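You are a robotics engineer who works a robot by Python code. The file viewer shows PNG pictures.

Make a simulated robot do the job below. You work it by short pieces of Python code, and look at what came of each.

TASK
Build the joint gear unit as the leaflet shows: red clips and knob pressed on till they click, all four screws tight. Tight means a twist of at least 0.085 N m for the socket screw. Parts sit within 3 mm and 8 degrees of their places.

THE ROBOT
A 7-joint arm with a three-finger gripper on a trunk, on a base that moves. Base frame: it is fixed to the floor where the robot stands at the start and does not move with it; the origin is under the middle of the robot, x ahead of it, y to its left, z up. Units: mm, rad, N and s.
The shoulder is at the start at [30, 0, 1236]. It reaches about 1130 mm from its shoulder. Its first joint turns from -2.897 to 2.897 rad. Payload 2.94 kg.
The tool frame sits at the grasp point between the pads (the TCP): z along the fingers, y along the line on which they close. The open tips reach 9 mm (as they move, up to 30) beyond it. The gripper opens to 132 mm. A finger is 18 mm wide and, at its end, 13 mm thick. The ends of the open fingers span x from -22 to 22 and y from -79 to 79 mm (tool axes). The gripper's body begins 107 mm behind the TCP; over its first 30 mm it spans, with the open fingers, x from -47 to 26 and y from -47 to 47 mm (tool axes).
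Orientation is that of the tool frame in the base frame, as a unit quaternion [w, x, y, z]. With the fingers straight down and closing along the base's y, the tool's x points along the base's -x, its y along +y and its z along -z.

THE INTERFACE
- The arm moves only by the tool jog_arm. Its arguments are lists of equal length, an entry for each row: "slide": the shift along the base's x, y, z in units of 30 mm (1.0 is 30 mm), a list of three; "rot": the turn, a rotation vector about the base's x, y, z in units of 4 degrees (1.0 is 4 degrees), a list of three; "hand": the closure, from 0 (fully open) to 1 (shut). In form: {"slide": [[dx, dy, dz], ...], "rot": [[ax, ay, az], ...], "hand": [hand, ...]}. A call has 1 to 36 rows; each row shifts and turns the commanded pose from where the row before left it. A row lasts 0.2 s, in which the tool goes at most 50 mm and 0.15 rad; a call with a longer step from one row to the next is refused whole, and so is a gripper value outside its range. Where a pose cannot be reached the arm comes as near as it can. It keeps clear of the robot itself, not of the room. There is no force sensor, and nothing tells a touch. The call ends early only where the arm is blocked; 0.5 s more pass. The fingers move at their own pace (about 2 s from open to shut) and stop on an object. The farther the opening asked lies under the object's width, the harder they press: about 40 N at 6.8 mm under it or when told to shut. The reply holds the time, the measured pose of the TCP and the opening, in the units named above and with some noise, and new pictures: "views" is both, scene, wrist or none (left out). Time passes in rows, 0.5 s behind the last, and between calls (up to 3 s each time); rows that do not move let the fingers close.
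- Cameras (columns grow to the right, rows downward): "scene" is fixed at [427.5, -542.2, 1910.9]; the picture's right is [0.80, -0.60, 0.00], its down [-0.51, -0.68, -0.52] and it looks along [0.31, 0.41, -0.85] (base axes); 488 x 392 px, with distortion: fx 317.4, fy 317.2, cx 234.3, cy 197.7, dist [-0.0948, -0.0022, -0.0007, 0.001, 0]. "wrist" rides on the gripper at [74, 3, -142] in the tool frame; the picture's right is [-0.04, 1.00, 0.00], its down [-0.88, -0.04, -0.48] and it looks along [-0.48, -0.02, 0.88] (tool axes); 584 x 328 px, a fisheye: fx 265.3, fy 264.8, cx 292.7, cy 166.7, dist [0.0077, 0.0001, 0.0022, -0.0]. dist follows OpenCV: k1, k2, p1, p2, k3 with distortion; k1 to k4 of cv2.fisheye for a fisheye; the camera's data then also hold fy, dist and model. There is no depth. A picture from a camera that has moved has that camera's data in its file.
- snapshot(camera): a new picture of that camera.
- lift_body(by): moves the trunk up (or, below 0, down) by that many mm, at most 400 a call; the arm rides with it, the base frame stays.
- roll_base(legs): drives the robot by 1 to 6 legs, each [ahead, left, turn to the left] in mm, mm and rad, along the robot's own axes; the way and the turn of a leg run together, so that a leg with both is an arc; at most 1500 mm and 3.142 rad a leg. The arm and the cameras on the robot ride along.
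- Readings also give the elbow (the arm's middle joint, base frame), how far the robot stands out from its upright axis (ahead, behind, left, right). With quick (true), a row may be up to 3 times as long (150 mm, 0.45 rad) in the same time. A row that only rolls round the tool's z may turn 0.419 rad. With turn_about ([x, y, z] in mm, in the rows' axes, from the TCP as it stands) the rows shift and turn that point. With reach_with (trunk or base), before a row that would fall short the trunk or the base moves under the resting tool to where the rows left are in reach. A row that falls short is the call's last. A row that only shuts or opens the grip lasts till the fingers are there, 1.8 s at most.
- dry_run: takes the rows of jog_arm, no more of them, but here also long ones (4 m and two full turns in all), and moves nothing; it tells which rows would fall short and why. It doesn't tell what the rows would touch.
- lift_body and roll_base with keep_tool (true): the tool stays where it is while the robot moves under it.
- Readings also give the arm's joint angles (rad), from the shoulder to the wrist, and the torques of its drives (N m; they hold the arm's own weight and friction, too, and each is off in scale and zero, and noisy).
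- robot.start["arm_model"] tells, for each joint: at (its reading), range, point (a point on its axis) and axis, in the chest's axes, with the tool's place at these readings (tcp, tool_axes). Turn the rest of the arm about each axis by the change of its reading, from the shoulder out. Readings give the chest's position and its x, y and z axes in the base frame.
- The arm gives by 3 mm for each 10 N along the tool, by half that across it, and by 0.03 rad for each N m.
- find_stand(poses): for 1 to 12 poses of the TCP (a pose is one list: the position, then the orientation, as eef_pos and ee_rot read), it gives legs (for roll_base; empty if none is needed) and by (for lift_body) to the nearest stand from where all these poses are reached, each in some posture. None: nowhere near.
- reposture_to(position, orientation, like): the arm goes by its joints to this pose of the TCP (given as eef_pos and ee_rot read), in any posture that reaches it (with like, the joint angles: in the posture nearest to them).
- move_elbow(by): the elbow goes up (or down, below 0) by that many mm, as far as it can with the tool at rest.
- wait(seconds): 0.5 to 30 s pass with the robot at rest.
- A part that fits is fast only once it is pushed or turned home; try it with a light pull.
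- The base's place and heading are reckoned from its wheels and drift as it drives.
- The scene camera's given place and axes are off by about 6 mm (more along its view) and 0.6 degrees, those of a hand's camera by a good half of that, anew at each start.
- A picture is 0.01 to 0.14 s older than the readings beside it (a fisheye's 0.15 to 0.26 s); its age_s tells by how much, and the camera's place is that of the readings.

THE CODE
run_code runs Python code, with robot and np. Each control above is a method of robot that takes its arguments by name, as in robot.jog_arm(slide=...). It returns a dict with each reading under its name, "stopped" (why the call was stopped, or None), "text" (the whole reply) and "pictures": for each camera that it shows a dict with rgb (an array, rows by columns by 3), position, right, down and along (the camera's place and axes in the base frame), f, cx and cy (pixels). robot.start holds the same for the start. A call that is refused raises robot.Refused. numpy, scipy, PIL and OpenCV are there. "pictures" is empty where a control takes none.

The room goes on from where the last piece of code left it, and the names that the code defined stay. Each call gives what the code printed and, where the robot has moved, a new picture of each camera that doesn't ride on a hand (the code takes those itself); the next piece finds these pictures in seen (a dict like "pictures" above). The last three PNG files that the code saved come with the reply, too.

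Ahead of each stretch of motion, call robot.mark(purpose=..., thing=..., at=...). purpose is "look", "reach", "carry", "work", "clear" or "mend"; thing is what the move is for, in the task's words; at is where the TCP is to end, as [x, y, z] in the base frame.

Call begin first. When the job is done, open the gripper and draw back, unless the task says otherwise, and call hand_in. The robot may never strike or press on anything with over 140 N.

Request:
begin()

```text
The code runs in /workdir/runs/start0.
clock: 0.0
eef_pos: [414.8, -277.2, 1173.6]
ee_rot: [-0.001, 0.0, 1.0, 0.001]
grip_width: 132.2
joint angles: [0.627, -0.017, 0.377, 1.848, 0.002, 0.934, -0.627]
joint torques: [-0.57, -18.56, -17.24, -12.43, 0.09, 0.14, -0.08]
elbow: [119.5, -68.1, 1657.6]
trunk travel left (down, up): [-300.0, 240.0]
robot x, y, heading: [-3.0, -1.1, -0.002]
stands out: [480.0, 270.0, 273.0, 365.0]
chest position: [3.8, -0.5, 1235.6]
chest axes: [[1.0, 0.0, -0.003], [0.0, 1.0, 0.0008], [0.003, -0.0008, 1.0]]
at 0 s; pictures: scene
```

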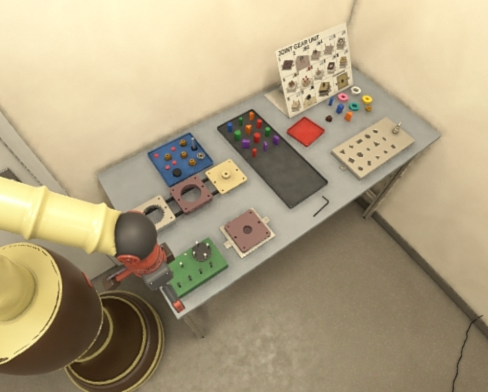

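```python
import numpy as np, cv2, json
from PIL import Image
def show(d):
    for k,v in d.items():
        if k=='pictures':
            for c,p in v.items(): print(c,{a:(b if a!='rgb' else b.shape) for a,b in p.items()})
        else: print(k,':',v)
show(robot.start)
r=robot.snapshot(camera='wrist'); show(r)
Image.fromarray(r['pictures']['wrist']['rgb']).resize((1168,656),Image.LANCZOS).save('w.png')
s=robot.snapshot(camera='scene')
Image.fromarray(s['pictures']['scene']['rgb']).resize((1464,1176),Image.LANCZOS).save('s.png')
print([m for m in dir(robot) if not m.startswith('_')])
```

```text
stopped : None
text : clock: 0.0
eef_pos: [414.8, -277.2, 1173.6]
ee_rot: [-0.001, 0.0, 1.0, 0.001]
grip_width: 132.2
joint angles: [0.627, -0.017, 0.377, 1.848, 0.002, 0.934, -0.627]
joint torques: [-0.57, -18.56, -17.24, -12.43, 0.09, 0.14, -0.08]
elbow: [119.5, -68.1, 1657.6]
trunk travel left (down, up): [-300.0, 240.0]
robot x, y, heading: [-3.0, -1.1, -0.002]
stands out: [480.0, 270.0, 273.0, 365.0]
chest position: [3.8, -0.5, 1235.6]
chest axes: [[1.0, 0.0, -0.003], [0.0, 1.0, 0.0008], [0.003, -0.0008, 1.0]]
clock : 0.0
eef_pos : [414.8, -277.2, 1173.6]
ee_rot : [-0.001, 0.0, 1.0, 0.001]
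grip_width : 132.2
joint angles : [0.627, -0.017, 0.377, 1.848, 0.002, 0.934, -0.627]
joint torques : [-0.57, -18.56, -17.24, -12.43, 0.09, 0.14, -0.08]
elbow : [119.5, -68.1, 1657.6]
trunk travel left (down, up) : [-300.0, 240.0]
robot x, y, heading : [-3.0, -1.1, -0.002]
stands out : [480.0, 270.0, 273.0, 365.0]
chest position : [3.8, -0.5, 1235.6]
chest axes : [[1.0, 0.0, -0.003], [0.0, 1.0, 0.0008], [0.003, -0.0008, 1.0]]
scene {'position': array([ 427.5, -542.2, 1910.9]), 'right': array([ 0.7982, -0.6025,  0.    ]), 'down': array([-0.5148, -0.682 , -0.5195]), 'along': array([ 0.313 ,  0.4146, -0.8545]), 'f': 317.4, 'cx': 234.3, 'cy': 197.7, 'fy': 317.2, 'dist': array([-0.0948, -0.0022, -0.0007,  0.001 ,  0.    ]), 'model': 'radial', 'age_s': 0.074, 'rgb': (392, 488, 3)}
wrist {'position': array([ 340.3, -274.2, 1313.9]), 'right': array([0.042 , 0.9992, 0.001 ]), 'down': array([ 0.8793, -0.0375,  0.4749]), 'along': array([ 0.4745, -0.0192, -0.8801]), 'f': 265.3, 'cx': 292.7, 'cy': 166.7, 'fy': 264.8, 'dist': array([ 0.0077,  0.0001,  0.0022, -0.    ]), 'model': 'fisheye', 'age_s': 0.201, 'rgb': (328, 584, 3)}
arm_model : {'at': [0.62622, -0.01833, 0.37682, 1.84778, 0.00122, 0.93358, -0.62692], 'range': [[-2.86234, 2.86234], [-1.46608, 2.05949], [-0.45379, 1.65806], [0.03491, 2.56563], [-2.86234, 2.86234], [-2.00713, 2.00713], [-3.00197, 3.00197]], 'point': [[26.9, 0.9, -176.8], [26.3, 1.0, 1.2], [22.4, 3.6, 224.7], [116.9, -65.1, 419.8], [223.2, -141.9, 375.2], [406.7, -274.4, 209.3], [407.1, -274.4, 139.3]], 'axis': [[0.003, -0.0008, -1.0], [0.5861, 0.8103, 0.0011], [0.5861, 0.8103, 0.0011], [0.5861, 0.8103, 0.0011], [0.6538, -0.4721, -0.5913], [0.5867, 0.8098, 0.0021], [0.0049, -0.0009, -1.0]], 'slides': [False, False, False, False, False, False, False], 'tcp': [408.0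, -274.6, -58.7], 'tool_axes': [[-1.0, 0.0, -0.0049], [0.0, 1.0, -0.0009], [0.0049, -0.0009, -1.0]]}
stopped : None
text : taken
taken : 
wrist {'position': array([ 340.3, -274.2, 1313.9]), 'right': array([0.042 , 0.9992, 0.001 ]), 'down': array([ 0.8793, -0.0375,  0.4749]), 'along': array([ 0.4745, -0.0192, -0.8801]), 'f': 265.3, 'cx': 292.7, 'cy': 166.7, 'fy': 264.8, 'dist': array([ 0.0077,  0.0001,  0.0022, -0.    ]), 'model': 'fisheye', 'age_s': 0.201, 'rgb': (328, 584, 3)}
['Refused', 'start']
at 0 s; pictures: w.png, s.png
```

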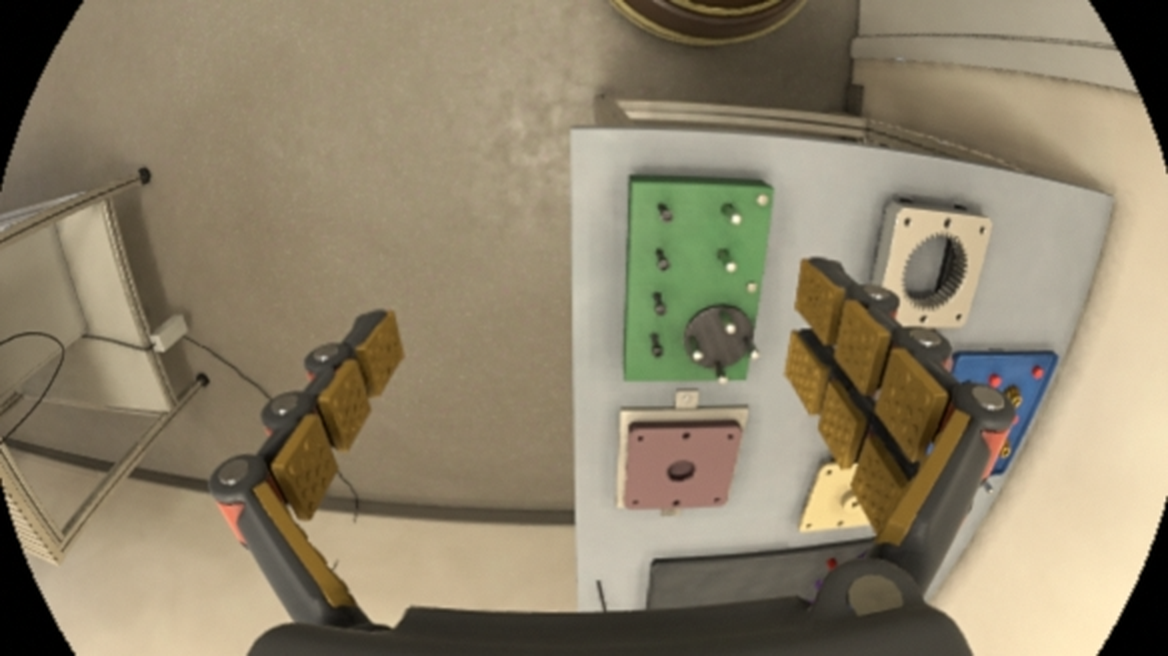

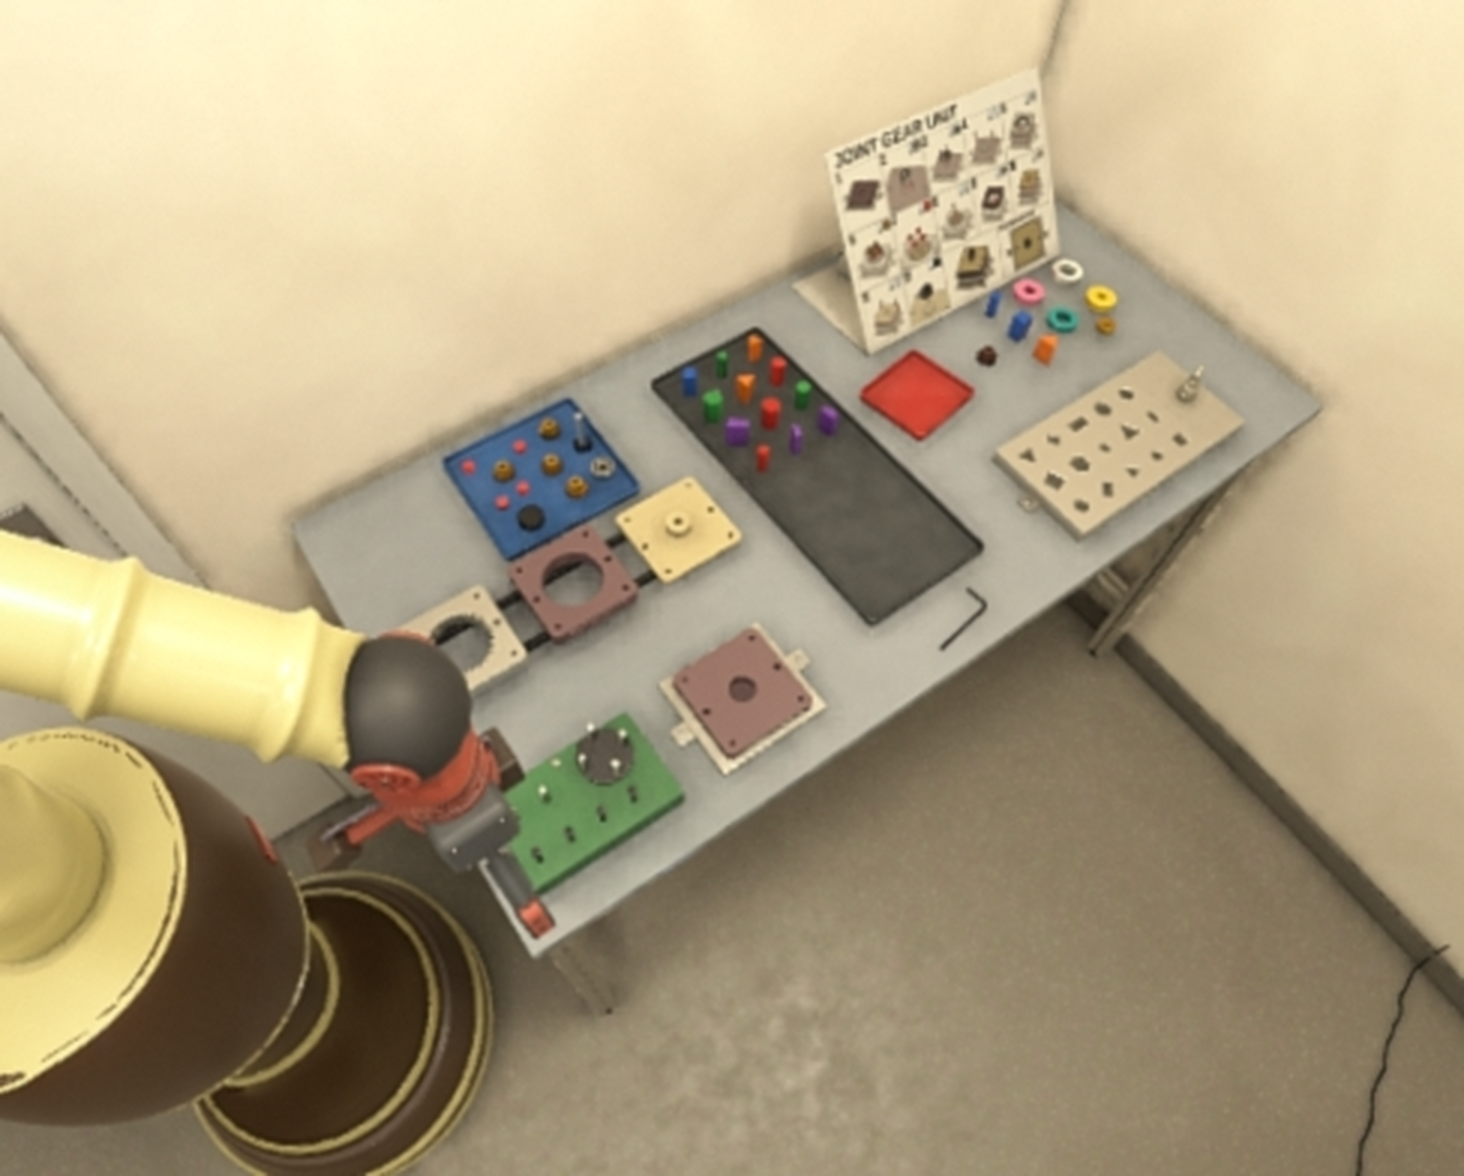

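```python
from scipy.spatial.transform import Rotation as Rot
def axes(p): return np.stack([p['right'],p['down'],p['along']])  # rows
def ray(p,u,v):
    x=(u-p['cx'])/p['f']; y=(v-p['cy'])/p['fy']
    if p['model']=='fisheye':
        rd=np.hypot(x,y); k=p['dist']; th=rd
        for _ in range(20):
            th=rd/(1+k[0]*th**2+k[1]*th**4+k[2]*th**6+k[3]*th**8)
        d=np.array([np.sin(th)*x/max(rd,1e-9),np.sin(th)*y/max(rd,1e-9),np.cos(th)])
    else:
        K=np.array([[p['f'],0,p['cx']],[0,p['fy'],p['cy']],[0,0,1]])
        q=cv2.undistortPointsIter(np.array([[[u,v]]],float),K,np.array(p['dist']),None,None,(3,50,1e-9))[0,0]
        d=np.array([q[0],q[1],1.]); d/=np.linalg.norm(d)
    return axes(p).T@d
def proj(p,P):
    P=np.atleast_2d(np.asarray(P,float)); c=(P-p['position'])@axes(p).T
    if p['model']=='fisheye':
        r=np.hypot(c[:,0],c[:,1]); th=np.arctan2(r,c[:,2]); k=p['dist']
        rd=th*(1+k[0]*th**2+k[1]*th**4+k[2]*th**6+k[3]*th**8)
        x=rd*c[:,0]/np.maximum(r,1e-9); y=rd*c[:,1]/np.maximum(r,1e-9)
    else:
        a=c[:,0]/c[:,2]; b=c[:,1]/c[:,2]; r2=a*a+b*b; k1,k2,p1,p2,k3=p['dist']
        g=1+k1*r2+k2*r2**2+k3*r2**3
        x=a*g+2*p1*a*b+p2*(r2+2*a*a); y=b*g+p1*(r2+2*b*b)+2*p2*a*b
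    return np.stack([x*p['f']+p['cx'],y*p['fy']+p['cy']],1)
def onz(p,u,v,z):
    d=ray(p,u,v); return p['position']+d*(z-p['position'][2])/d[2]
def tri(obs):
    A=np.zeros((3,3)); b=np.zeros(3)
    for p,u,v in obs:
        d=ray(p,u,v); M=np.eye(3)-np.outer(d,d); A+=M; b+=M@p['position']
    X=np.linalg.solve(A,b)
    return X,[float(np.linalg.norm(proj(p,X)[0]-[u,v])) for p,u,v in obs]
def snap(cam='wrist',n=4):
    ps=[robot.snapshot(camera=cam)['pictures'][cam] for _ in range(n)]
    p=dict(ps[-1]); p['rgb']=np.mean([q['rgb'].astype(float) for q in ps],0)
    for k in ('position','right','down','along'): p[k]=np.mean([q[k] for q in ps],0)
    return p
def save(p,name,box=None,s=2):
    im=p['rgb'] if isinstance(p,dict) else p
    if box is not None: im=im[box[1]:box[3],box[0]:box[2]]
    im=cv2.resize(im.astype(np.float32),None,fx=s,fy=s,interpolation=cv2.INTER_CUBIC)
    Image.fromarray(np.clip(im,0,255).astype(np.uint8)).save(name)
S0=snap('scene',10); W0=snap('wrist',8)
save(S0,'a.png',(260,15,370,125),10)
save(S0,'b.png',(130,120,290,300),7)
save(W0,'c.png',(280,60,560,300),5)
# correspondences
f3=lambda u,v:((u+.5)/3-.5,(v+.5)/3-.5); f2=lambda u,v:((u+.5)/2-.5,(v+.5)/2-.5)
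for n,a,b in [('table near corner',(535,953),(572,128)),('table far',(291,523),(1112,197)),('base hole',(742,688),(681,468)),('green corner',(685,797),(625,379))]:
    print(n,tri([(S0,*f3(*a)),(W0,*f2(*b))]))
```

```text
table near corner (array([ 393.35583508, -284.65054626,  860.94023212]), [1.9298174448997196, 3.4256267665944695])
table far (array([425.43183065, 440.63780969, 819.2171247 ]), [0.17282941098702878, 0.19242893359744445])
base hole (array([ 764.41510096, -176.19628094,  867.33818583]), [1.6666135269034046, 2.5296071824825948])
green corner (array([ 625.38455928, -245.74707837,  882.83050184]), [0.6691732901922234, 1.0928120699046984])
at 0 s; pictures: a.png, b.png, c.png
```

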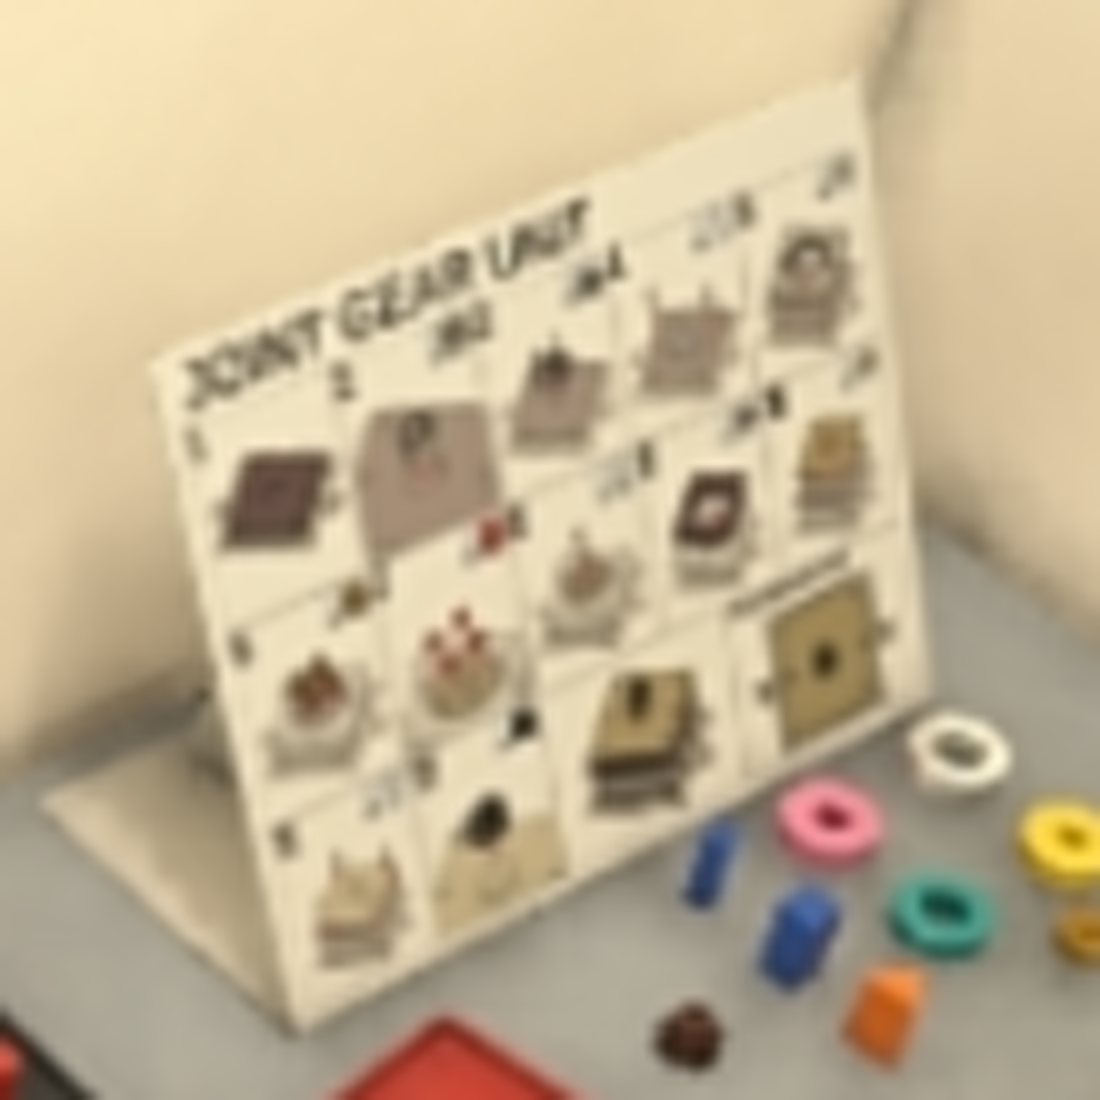

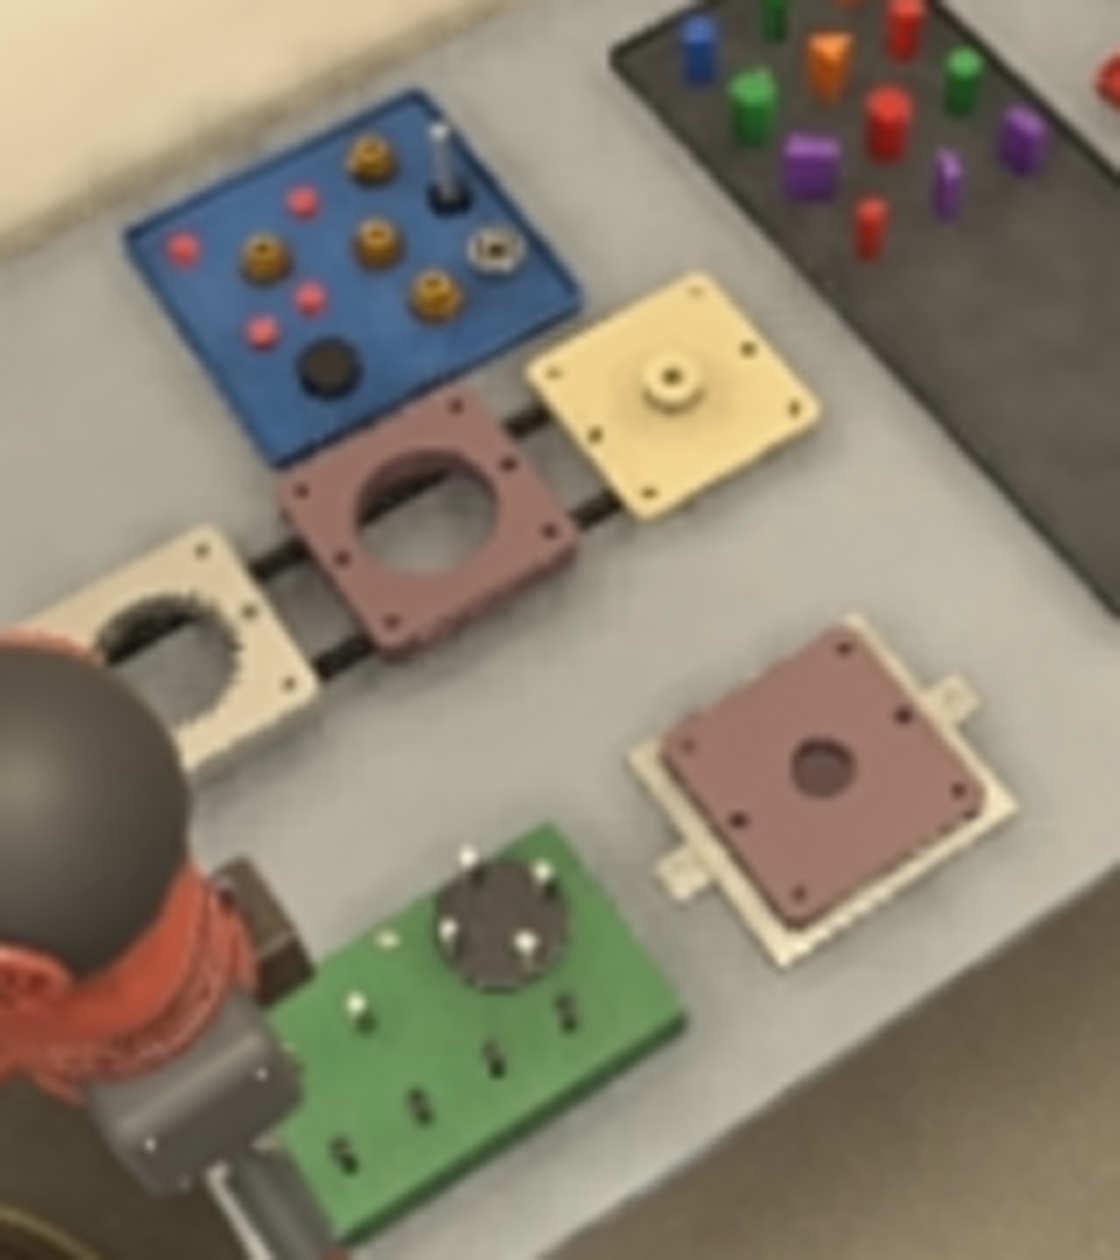

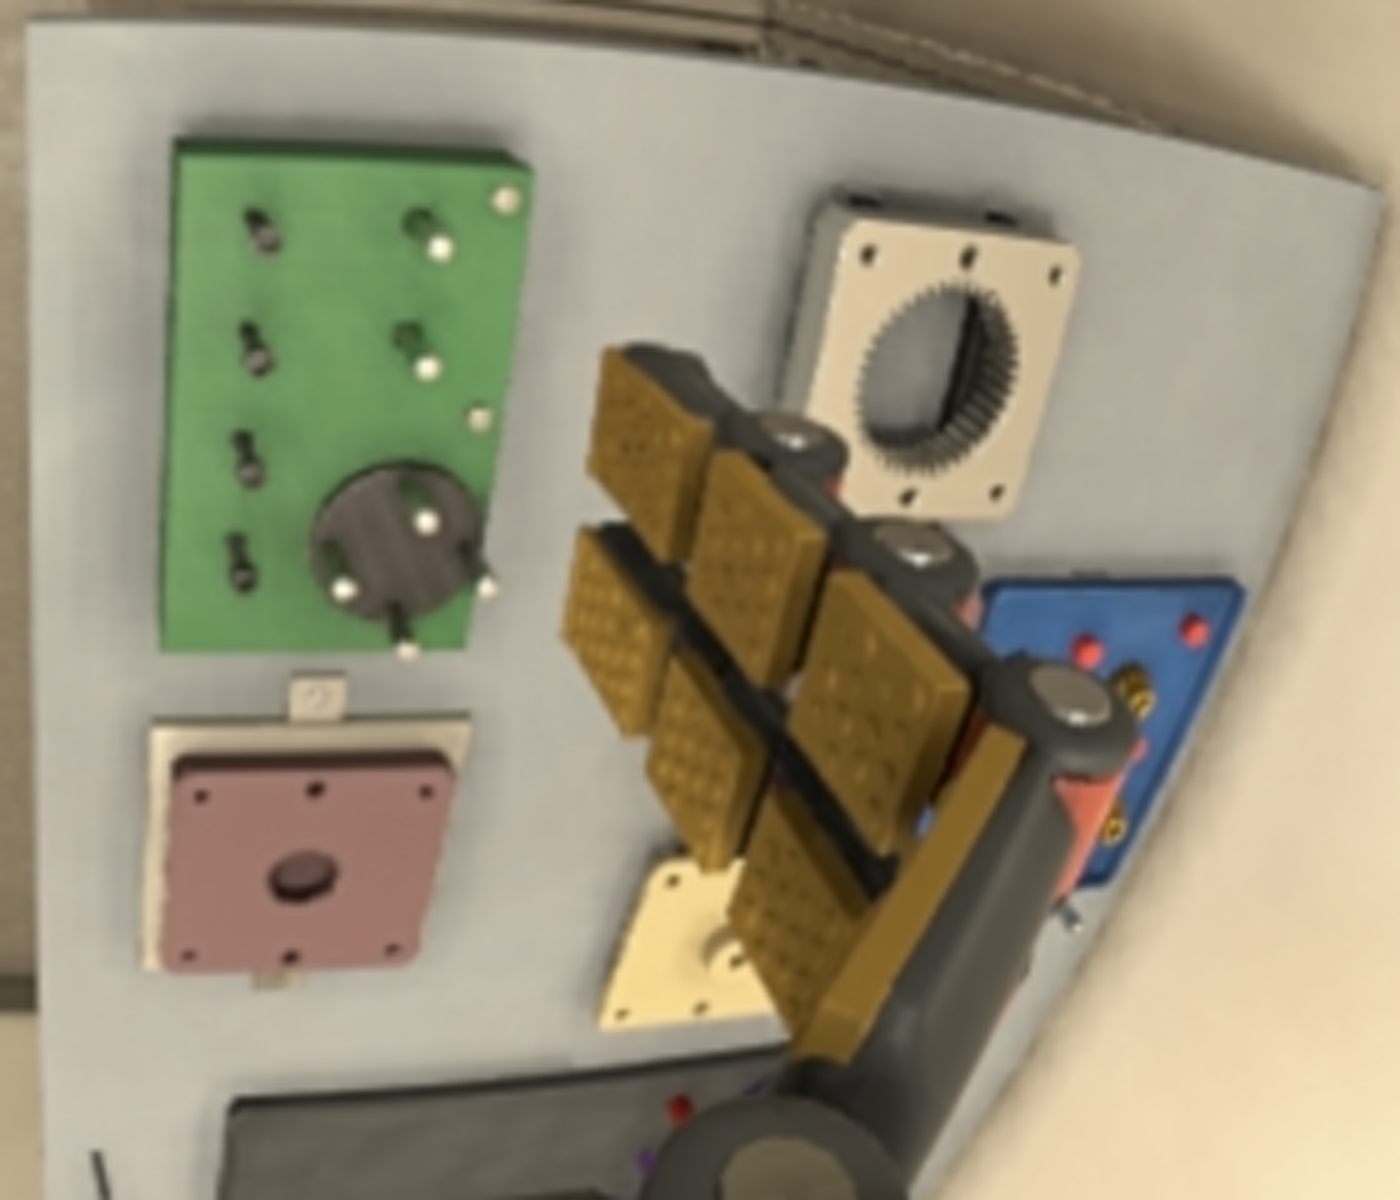

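```python
for n,a,z in [('near corner',(535,953),850),('far corner',(291,523),850),('end',(1321,407),850),('end2',(1065,205),850),('leaf bl',(868,352),850),('leaf br',(1059,260),850),('leaf back',(795,287),850),('base',(742,688),875),('ring',(465,640),880),('spacer',(572,577),880),('cover',(679,523),880),('bearing',(602,466),855),('sun',(582,444),855),('knob',(530,517),860),('key tip',(941,648),852),('key bend',(985,605),852),('key short',(969,590),852),('carrier',(604,755),885),('red tray',(917,393),855),('board',(1120,440),860)]:
    print(n,onz(S0,*f3(*a),z).round())
for z in (1050,1100,1150):
    print(z,onz(S0,*f3(826,152),z).round(),onz(S0,*f3(1036,68),z).round())
```

```text
near corner [ 398. -279.  850.]
far corner [426. 412. 850.]
end [1792. -335.  850.]
end2 [1833.  237.  850.]
leaf bl [1286.  171.  850.]
leaf br [1704.  141.  850.]
leaf back [1291.  354.  850.]
base [ 764. -173.  875.]
ring [529.  83. 880.]
spacer [685.  81. 880.]
cover [845.  66. 880.]
bearing [827. 227. 855.]
sun [827. 278. 855.]
knob [697. 209. 860.]
key tip [1007. -273.  852.]
key bend [1097. -262.  852.]
key short [1097. -233.  852.]
carrier [ 581. -148.  885.]
red tray [1283.   60.  855.]
board [1458. -189.  860.]
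1050 [1365.  392. 1050.] [1826.  372. 1050.]
1100 [1311.  338. 1100.] [1745.  319. 1100.]
1150 [1256.  284. 1150.] [1664.  266. 1150.]
at 0 s; pictures: none, as the robot has not moved
```

```python
for uv in [(305,950),(290,850),(265,800),(250,1060),(185,850),(490,1020)]:
    d=ray(S0,*f3(*uv)); o=S0['position']
    t=-(o[:2]@d[:2])/(d[:2]@d[:2]); P=o+t*d; print(uv,P.round(),np.hypot(*P[:2]).round())
for uv in [(1445,950),(1365,1170),(1095,655),(608,1012),(1100,620),(1460,990)]: print('floor',onz(S0,*f3(*uv),0).round())
for uv in [(145,175),(203,380),(355,515),(170,335)]: print('floor w',onz(W0,*f2(*uv),0).round())
pts={}
for n,a,z in [('clip1',(468,467),858),('clip2',(520,446),858),('clip3',(523,488),858),('clip4',(502,502),858),('pl1',(549,428),862),('pl2',(504,470),862),('pl3',(552,463),862),('pl4',(577,486),862)]:
    pts[n]=onz(S0,*f3(*a),z); print(n,pts[n].round())
print(robot.find_stand(poses=[[650,330,865,0,0.707,0.707,0],[827,278,880,0,0.707,0.707,0],[764,-173,880,0,0.707,0.707,0],[1050,-265,860,0,0.707,0.707,0],[470,-230,900,0,0.707,0.707,0]])['text'])
```

```text
(305, 950) [ 92.  52. 388.] 105.0
(290, 850) [196.  74. 670.] 209.0
(265, 800) [225.  74. 821.] 237.0
(250, 1060) [-51. -49. 396.] 71.0
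(185, 850) [123.  62. 842.] 138.0
(490, 1020) [ 152.   69. -870.] 167.0
floor [ 1825. -1216.     0.]
floor [ 1350. -1351.    -0.]
floor [1745. -287.    0.]
floor [ 427. -242.    0.]
floor [1826. -232.    0.]
floor [ 1782. -1287.    -0.]
floor w [  423. -1661.     0.]
floor w [ 1180. -1697.     0.]
floor w [ 1821. -1246.     0.]
floor w [  990. -1778.     0.]
clip1 [673. 339. 858.]
clip2 [752. 327. 858.]
clip3 [716. 259. 858.]
clip4 [680. 256. 858.]
pl1 [802. 327. 862.]
pl2 [710. 300. 862.]
pl3 [771. 269. 862.]
pl4 [777. 213. 862.]
legs: [[750.0, -450.0, 0.0], [0.0, 0.0, 1.571]]
by: 100.0
at 0 s; pictures: scene
```

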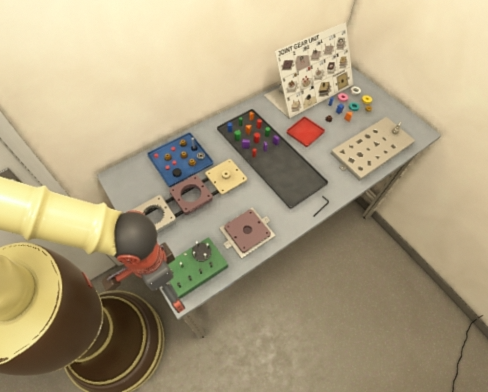

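```python
sil=[(200,735),(235,765),(265,805),(275,850),(290,860),(303,920),(305,970),(290,1020),(255,1065),(205,1095),(140,1118),(70,1126),(10,1125)]
for z in range(500,1101,50):
    print(z,[int(np.hypot(*(onz(S0,*f3(*uv),z)[:2]-[0,0]))) for uv in sil])
for z in (950,1000,1050,1100):
    P=np.array([onz(S0,*f3(*uv),z)[:2] for uv in [(60,728),(130,745),(175,800),(188,870),(170,940),(110,990),(40,1012)]])
    A=np.c_[2*P,np.ones(len(P))]; s=np.linalg.lstsq(A,(P**2).sum(1),rcond=None)[0]; print(z,s[:2].round(),np.sqrt(s[2]+s[0]**2+s[1]**2).round())
save(S0,'a.png',(0,200,200,392),6)
```

```text
500 [441, 370, 296, 224, 212, 142, 105, 86, 94, 128, 196, 281, 362]
550 [411, 346, 278, 212, 204, 146, 120, 107, 109, 128, 183, 258, 333]
600 [383, 324, 263, 204, 200, 154, 137, 129, 126, 133, 173, 236, 305]
650 [356, 303, 251, 199, 198, 165, 156, 150, 144, 141, 166, 218, 278]
700 [331, 285, 241, 197, 200, 178, 175, 172, 163, 154, 165, 202, 254]
750 [307, 270, 235, 199, 206, 193, 195, 193, 183, 169, 167, 190, 232]
800 [287, 257, 232, 205, 214, 210, 215, 214, 204, 185, 174, 183, 213]
850 [270, 249, 233, 214, 225, 228, 235, 236, 225, 204, 185, 181, 198]
900 [256, 245, 238, 226, 239, 247, 256, 257, 246, 224, 200, 184, 189]
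950 [247, 245, 246, 241, 254, 266, 277, 279, 267, 244, 216, 192, 186]
1000 [244, 249, 258, 257, 271, 286, 298, 300, 289, 265, 235, 205, 189]
1050 [245, 257, 272, 276, 290, 307, 319, 321, 311, 287, 256, 222, 198]
1100 [251, 269, 288, 295, 309, 328, 340, 343, 332, 309, 277, 241, 213]
950 [19. 70.] 158.0
1000 [40. 39.] 150.0
1050 [62.  7.] 141.0
1100 [ 83. -25.] 133.0
at 0 s; pictures: a.png
```

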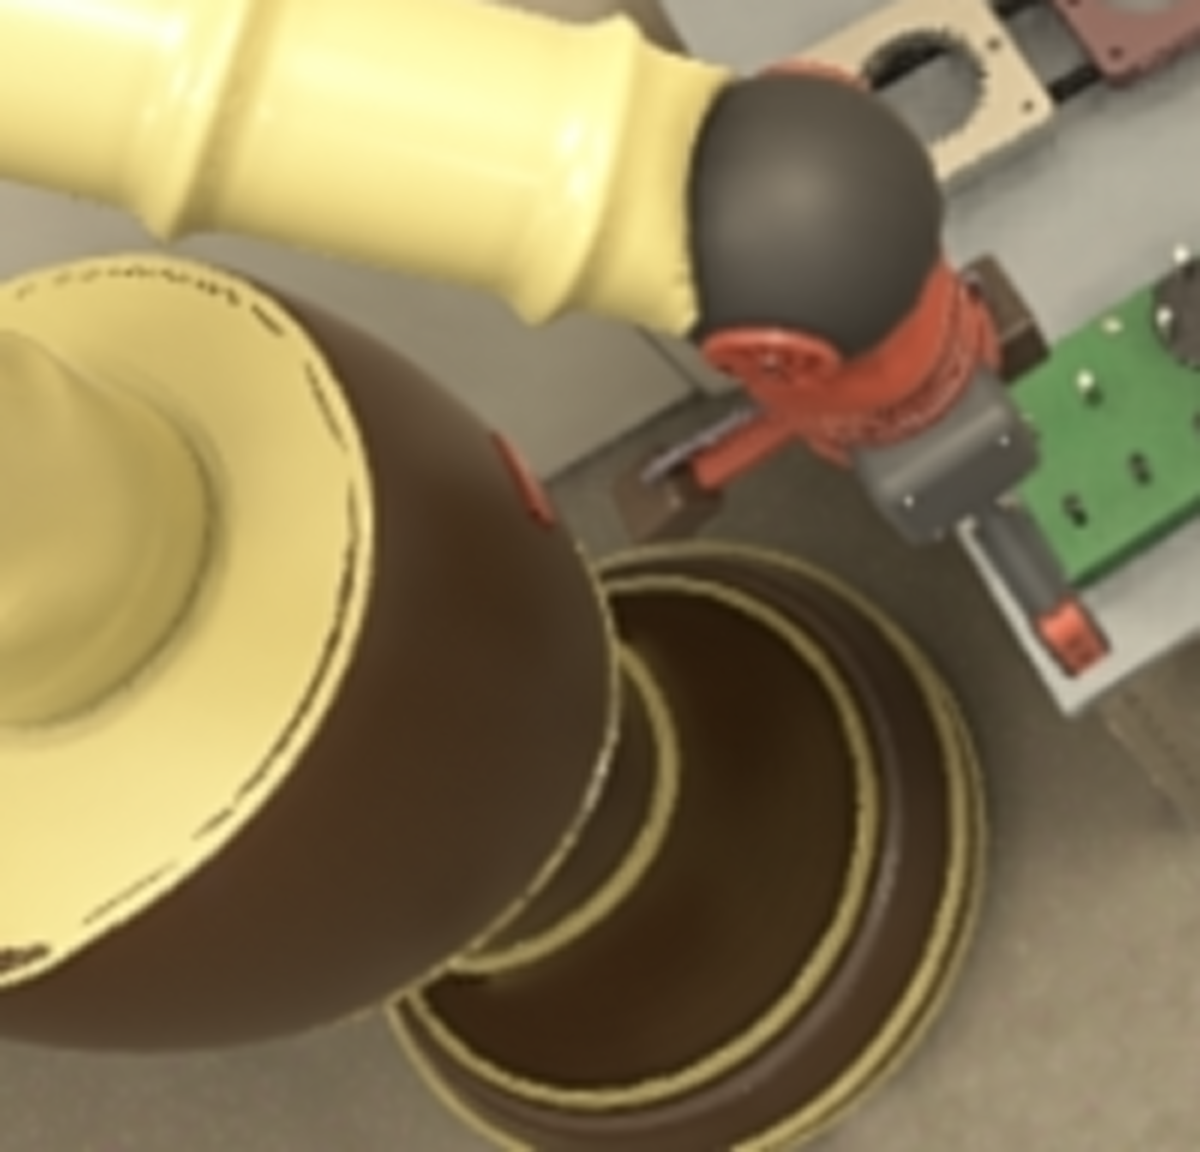

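```python
robot.mark(purpose='reach',thing='leaflet and gear unit parts',at=[1022,-110,1174])
r=robot.roll_base(legs=[[125,-520,0],[488,-492,1.571]])
print(r['text'])
W1=snap('wrist',6); save(W1,'w.png')
```

```text
clock: 7.0
eef_pos: [1032.6, -124.8, 1172.6]
ee_rot: [-0.001, -0.702, 0.712, 0.0]
grip_width: 132.2
joint angles: [0.627, -0.019, 0.377, 1.848, 0.002, 0.935, -0.627]
joint torques: [-1.06, -18.28, -16.66, -12.61, 0.17, 0.15, 0.05]
elbow: [815.6, -413.8, 1654.1]
trunk travel left (down, up): [-300.0, 240.0]
robot x, y, heading: [747.9, -534.5, 1.554]
stands out: [479.0, 277.0, 273.0, 365.0]
chest position: [751.7, -531.6, 1235.3]
chest axes: [[0.0146, 0.9999, -0.0025], [-0.9999, 0.0146, 0.0008], [0.0008, 0.0025, 1.0]]
cut short: leg 2
at 7 s; pictures: scene, w.png
```

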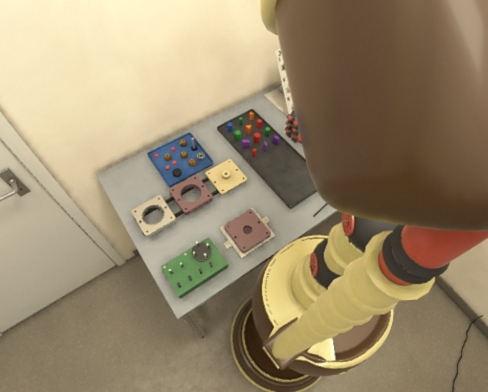

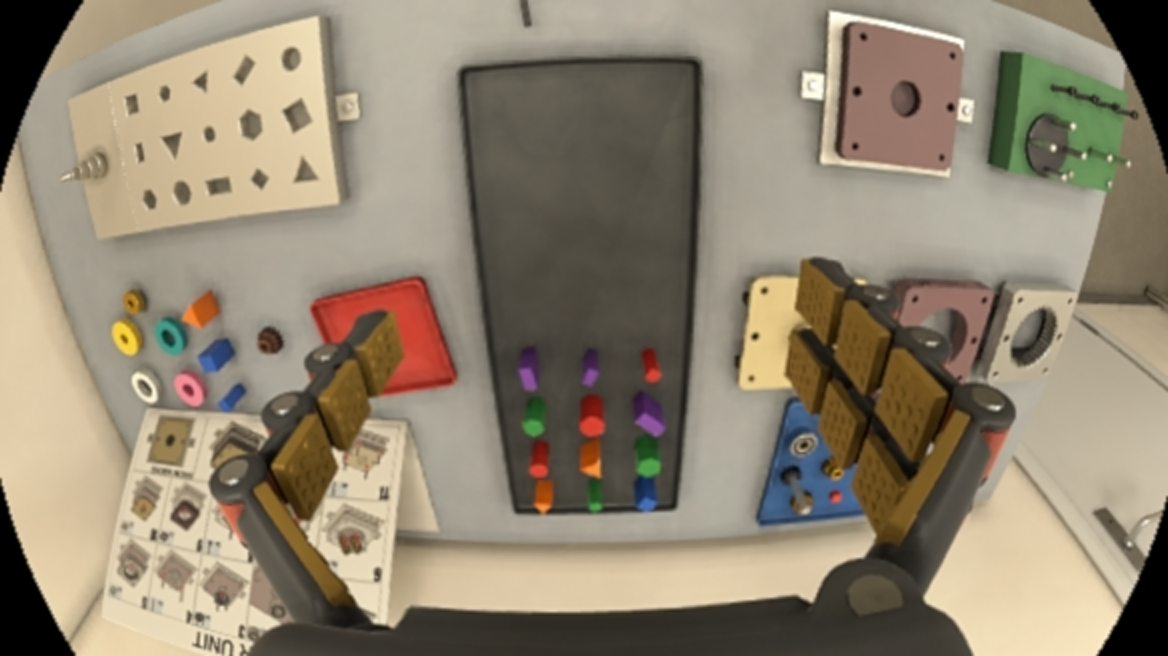

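```python
print({k:v for k,v in r.items() if k not in('text','pictures')})
S1=snap('scene',8)
save(S1,'a.png',(200,180,420,392),5)
Image.fromarray(np.clip(np.abs(S1['rgb']-S0['rgb'])*4,0,255).astype(np.uint8)).resize((976,784)).save('b.png')
print(W1['position'],W1['along'])
for n,a,b in [('base hole',(742,688),(905,99)),('key tip',(941,648),(527,24)),('mat corner',(871,624),(699,61)),('mat far',(652,383),(677,509)),('leaf bl',(868,352),(407,421)),('leaf br',(1059,260),(148,408)),('board',(1080,535),(324,15)),('bearing',(602,466),(803,443))]:
    print(n,tri([(S0,*f3(*a)),(W1,*f2(*b))]))
```

```text
{'stopped': None, 'clock': 7.0, 'eef_pos': [1032.6, -124.8, 1172.6], 'ee_rot': [-0.001, -0.702, 0.712, 0.0], 'grip_width': 132.2, 'joint angles': [0.627, -0.019, 0.377, 1.848, 0.002, 0.935, -0.627], 'joint torques': [-1.06, -18.28, -16.66, -12.61, 0.17, 0.15, 0.05], 'elbow': [815.6, -413.8, 1654.1], 'trunk travel left (down, up)': [-300.0, 240.0], 'robot x, y, heading': [747.9, -534.5, 1.554], 'stands out': [479.0, 277.0, 273.0, 365.0], 'chest position': [751.7, -531.6, 1235.3], 'chest axes': [[0.0146, 0.9999, -0.0025], [-0.9999, 0.0146, 0.0008], [0.0008, 0.0025, 1.0]], 'cut short': 'leg 2'}
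[1028.4 -198.8 1315.6] [ 0.0262  0.474  -0.8802]
base hole (array([ 756.24605361, -183.1920507 ,  899.16338661]), [0.5286062130119638, 1.0222283268471057])
key tip (array([1080.30543484, -248.47800656,  728.0816664 ]), [2.2257470780349435, 4.207191414363304])
mat corner (array([ 939.61310972, -205.31936014,  889.98635165]), [0.12277998886256032, 0.32825689264110114])
mat far (array([950.42149207, 273.10383153, 896.38074284]), [1.5839937533427646, 2.8159261744347086])
leaf bl (array([1230.64125077,  119.82798595,  909.76072933]), [2.195275760352812, 4.583223963230496])
leaf br (array([1835.68234261,  212.72251278,  740.6361888 ]), [0.23052202076610442, 0.3840094041523914])
board (array([1232.49900676, -276.6604214 ,  908.60252052]), [1.5033331417221254, 3.356419598827888])
bearing (array([809.13213917, 189.03023097, 894.35026277]), [1.8787094627981868, 3.35510782749217])
at 7 s; pictures: a.png, b.png
```

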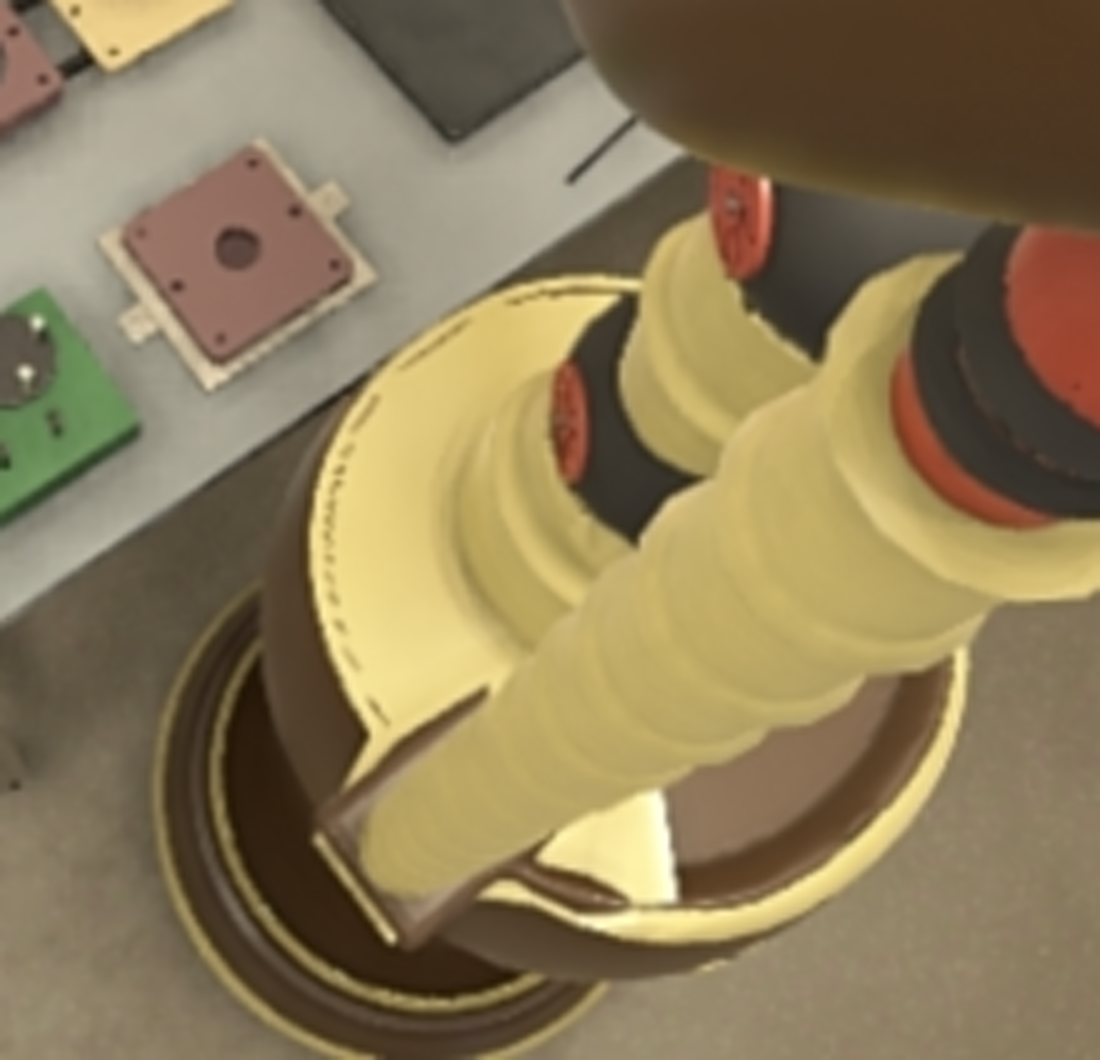

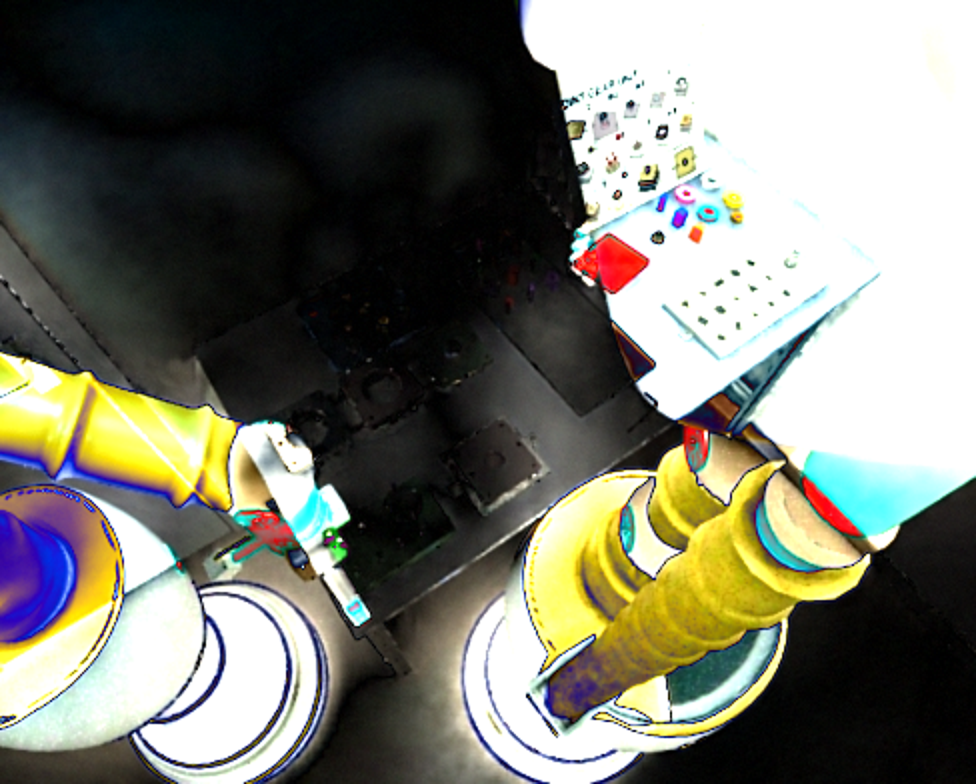

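```python
from scipy.spatial.transform import Slerp
from scipy.optimize import least_squares
def q2R(q): return Rot.from_quat([q[1],q[2],q[3],q[0]]).as_matrix()
def R2q(R):
    q=Rot.from_matrix(R).as_quat(); return [q[3],q[0],q[1],q[2]]
def RV(v): return Rot.from_rotvec(np.asarray(v,float)).as_matrix()
D=np.pi/180
def down(yaw,tilt=0):
    # yaw 0: tool x = -Y (camera on the robot's side), closing along X. tilt>0 leans the fingertips away from the camera side
    R0=np.array([[0,-1,0],[-1,0,0],[0,0,-1.]]).T
    return RV([0,0,yaw*D])@RV([tilt*D,0,0])@R0
class St: pass
C=St(); C.p=np.array(r['eef_pos'],float); C.R=q2R(r['ee_rot']); C.h=0.0; C.last=r
def plan(wps,v=42,w=0.13,blend=25,ease=True,hand=None,hspan=(0,1)):
    # wps: list of (pos,R or None). rounded corners, eased ends
    P=[C.p.copy()]; Rs=[C.R.copy()]
    for p,R in wps:
        P.append(np.array(p,float)); Rs.append(Rs[-1] if R is None else R)
    P=np.array(P); n=len(P)-1
    sl=Slerp(np.arange(n+1),Rot.from_matrix(np.array(Rs)))
    L=np.linalg.norm(np.diff(P,axis=0),axis=1)
    t=np.linspace(0,n,200*n+1); X=np.stack([np.interp(t,np.arange(n+1),P[:,k]) for k in range(3)],1)
    for i in range(1,n):
        if min(L[i-1],L[i])<1e-6: continue
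        b=min(blend,L[i-1]*.45,L[i]*.45); ta=i-b/L[i-1]; tb=i+b/L[i]
        A=P[i]+(P[i-1]-P[i])*b/L[i-1]; B=P[i]+(P[i+1]-P[i])*b/L[i]
        m=(t>=ta)&(t<=tb); s=np.interp(t[m],[ta,i,tb],[0,.5,1])[:,None]
        X[m]=(1-s)**2*A+2*s*(1-s)*P[i]+s*s*B
    Q=sl(t); ang=(Q[1:]*Q[:-1].inv()).magnitude()
    c=np.r_[0,np.cumsum(np.maximum(np.linalg.norm(np.diff(X,axis=0),axis=1)/v,ang/w)+1e-9)]
    T=c[-1]
    if ease and T>1.0:
        N=int(np.ceil(T+1.4)); wt=np.ones(N); wt[0]=.55; wt[-1]=.35
        if N>3: wt[-2]=.75
    else: N=max(1,int(np.ceil(T))); wt=np.ones(N)
    cs=np.r_[0,np.cumsum(wt)]/wt.sum()*T
    ts=np.interp(cs,c,t); Xs=np.stack([np.interp(ts,t,X[:,k]) for k in range(3)],1); Qs=sl(np.clip(ts,0,n))
    sl_=np.diff(Xs,axis=0)/30; ro=(Qs[1:]*Qs[:-1].inv()).as_rotvec()/(4*D)
    h=C.h if hand is None else hand
    hs=[h if (i+1)/N>hspan[0] else C.h for i in range(N)]
    return dict(slide=sl_.tolist(),rot=ro.tolist(),hand=hs)
LOG=[]
def run(rows,quiet=False,**kw):
    N=len(rows['hand'])
    for a in range(0,N,36):
        part={k:v[a:a+36] for k,v in rows.items()}
        r=robot.jog_arm(**part,**kw)
        for s_,o_ in zip(part['slide'],part['rot']):
            C.p=C.p+np.array(s_)*30; C.R=RV(np.array(o_)*4*D)@C.R
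        C.h=part['hand'][-1]; C.last=r
        e=np.array(r['eef_pos'])-C.p; eo=Rot.from_matrix(q2R(r['ee_rot'])@C.R.T).as_rotvec()/D
        LOG.append((C.p.copy(),C.R.copy(),r))
        extra={k:v for k,v in r.items() if k not in ('stopped','text','pictures','clock','eef_pos','ee_rot','grip_width','joint angles','joint torques','elbow','trunk travel left (down, up)','robot x, y, heading','stands out','chest position','chest axes')}
        if not quiet or r['stopped'] or extra: print('t',r['clock'],'pos',r['eef_pos'],'err',e.round(1),'rot err',eo.round(2),'grip',r['grip_width'],r['stopped'] or '',extra or '')
        if r['stopped']: raise RuntimeError(r['text'])
    return r
def go(wps,quiet=False,**kw): return run(plan(wps,**kw),quiet=quiet)
def dry(wps,**kw):
    rows=plan(wps,**kw); print(len(rows['hand']),robot.dry_run(**rows)['text'])
print(C.R.round(2)); print(down(0).round(2))
for z in (860,875,890):
    print(z,onz(W1,*f2(407,421),z).round(),onz(W1,*f2(148,408),z).round(),onz(W1,*f2(438,531),z).round(), onz(W1,*f2(905,99),z+20).round())
for z in (1090,1120,1150): print(z,onz(W1,*f2(102,616),z).round(),onz(S0,*f3(1036,68),z).round(),onz(S0,*f3(826,152),z).round())
Rl=down(-12,32)
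dry([([1420,70,1095],Rl)])
```

```text
[[-0.01 -1.   -0.  ]
 [-1.    0.01 -0.  ]
 [ 0.    0.   -1.  ]]
[[ 0. -1.  0.]
 [-1.  0.  0.]
 [ 0.  0. -1.]]
860 [1250.  146.  860.] [1668.  128.  860.] [1257.  335.  860.] [ 744. -184.  880.]
875 [1242.  135.  875.] [1647.  118.  875.] [1250.  317.  875.] [ 754. -185.  895.]
890 [1235.  123.  890.] [1626.  107.  890.] [1242.  299.  890.] [ 764. -185.  910.]
1090 [1773.  351. 1090.] [1761.  330. 1090.] [1322.  349. 1090.]
1120 [1674.  278. 1120.] [1712.  298. 1120.] [1289.  316. 1120.]
1150 [1575.  205. 1150.] [1664.  266. 1150.] [1256.  284. 1150.]
12 every row is in reach
at 7 s; pictures: scene
```

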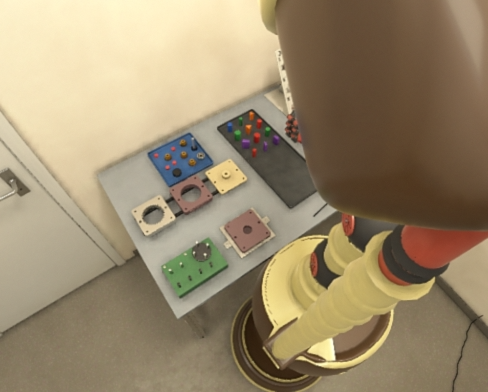

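```python
Rl=down(-10,34)
dry([([1425,105,1070],Rl)])
robot.mark(purpose='look',thing='leaflet',at=[1425,105,1070])
go([([1425,105,1070],Rl)])
L1=snap('wrist',16)
im=L1['rgb'][::-1,::-1]
save(im,'a.png',None,3)
```

```text
13 every row is in reach
t 11.2 pos [1422.4, 105.5, 1072.5] err [-2.6  0.5  2.5] rot err [-0.25 -0.05 -0.03] grip 132.2  {"joints allow a turn about the tool's z of": [4.014, -1.92]}
at 11 s; pictures: scene, a.png
```

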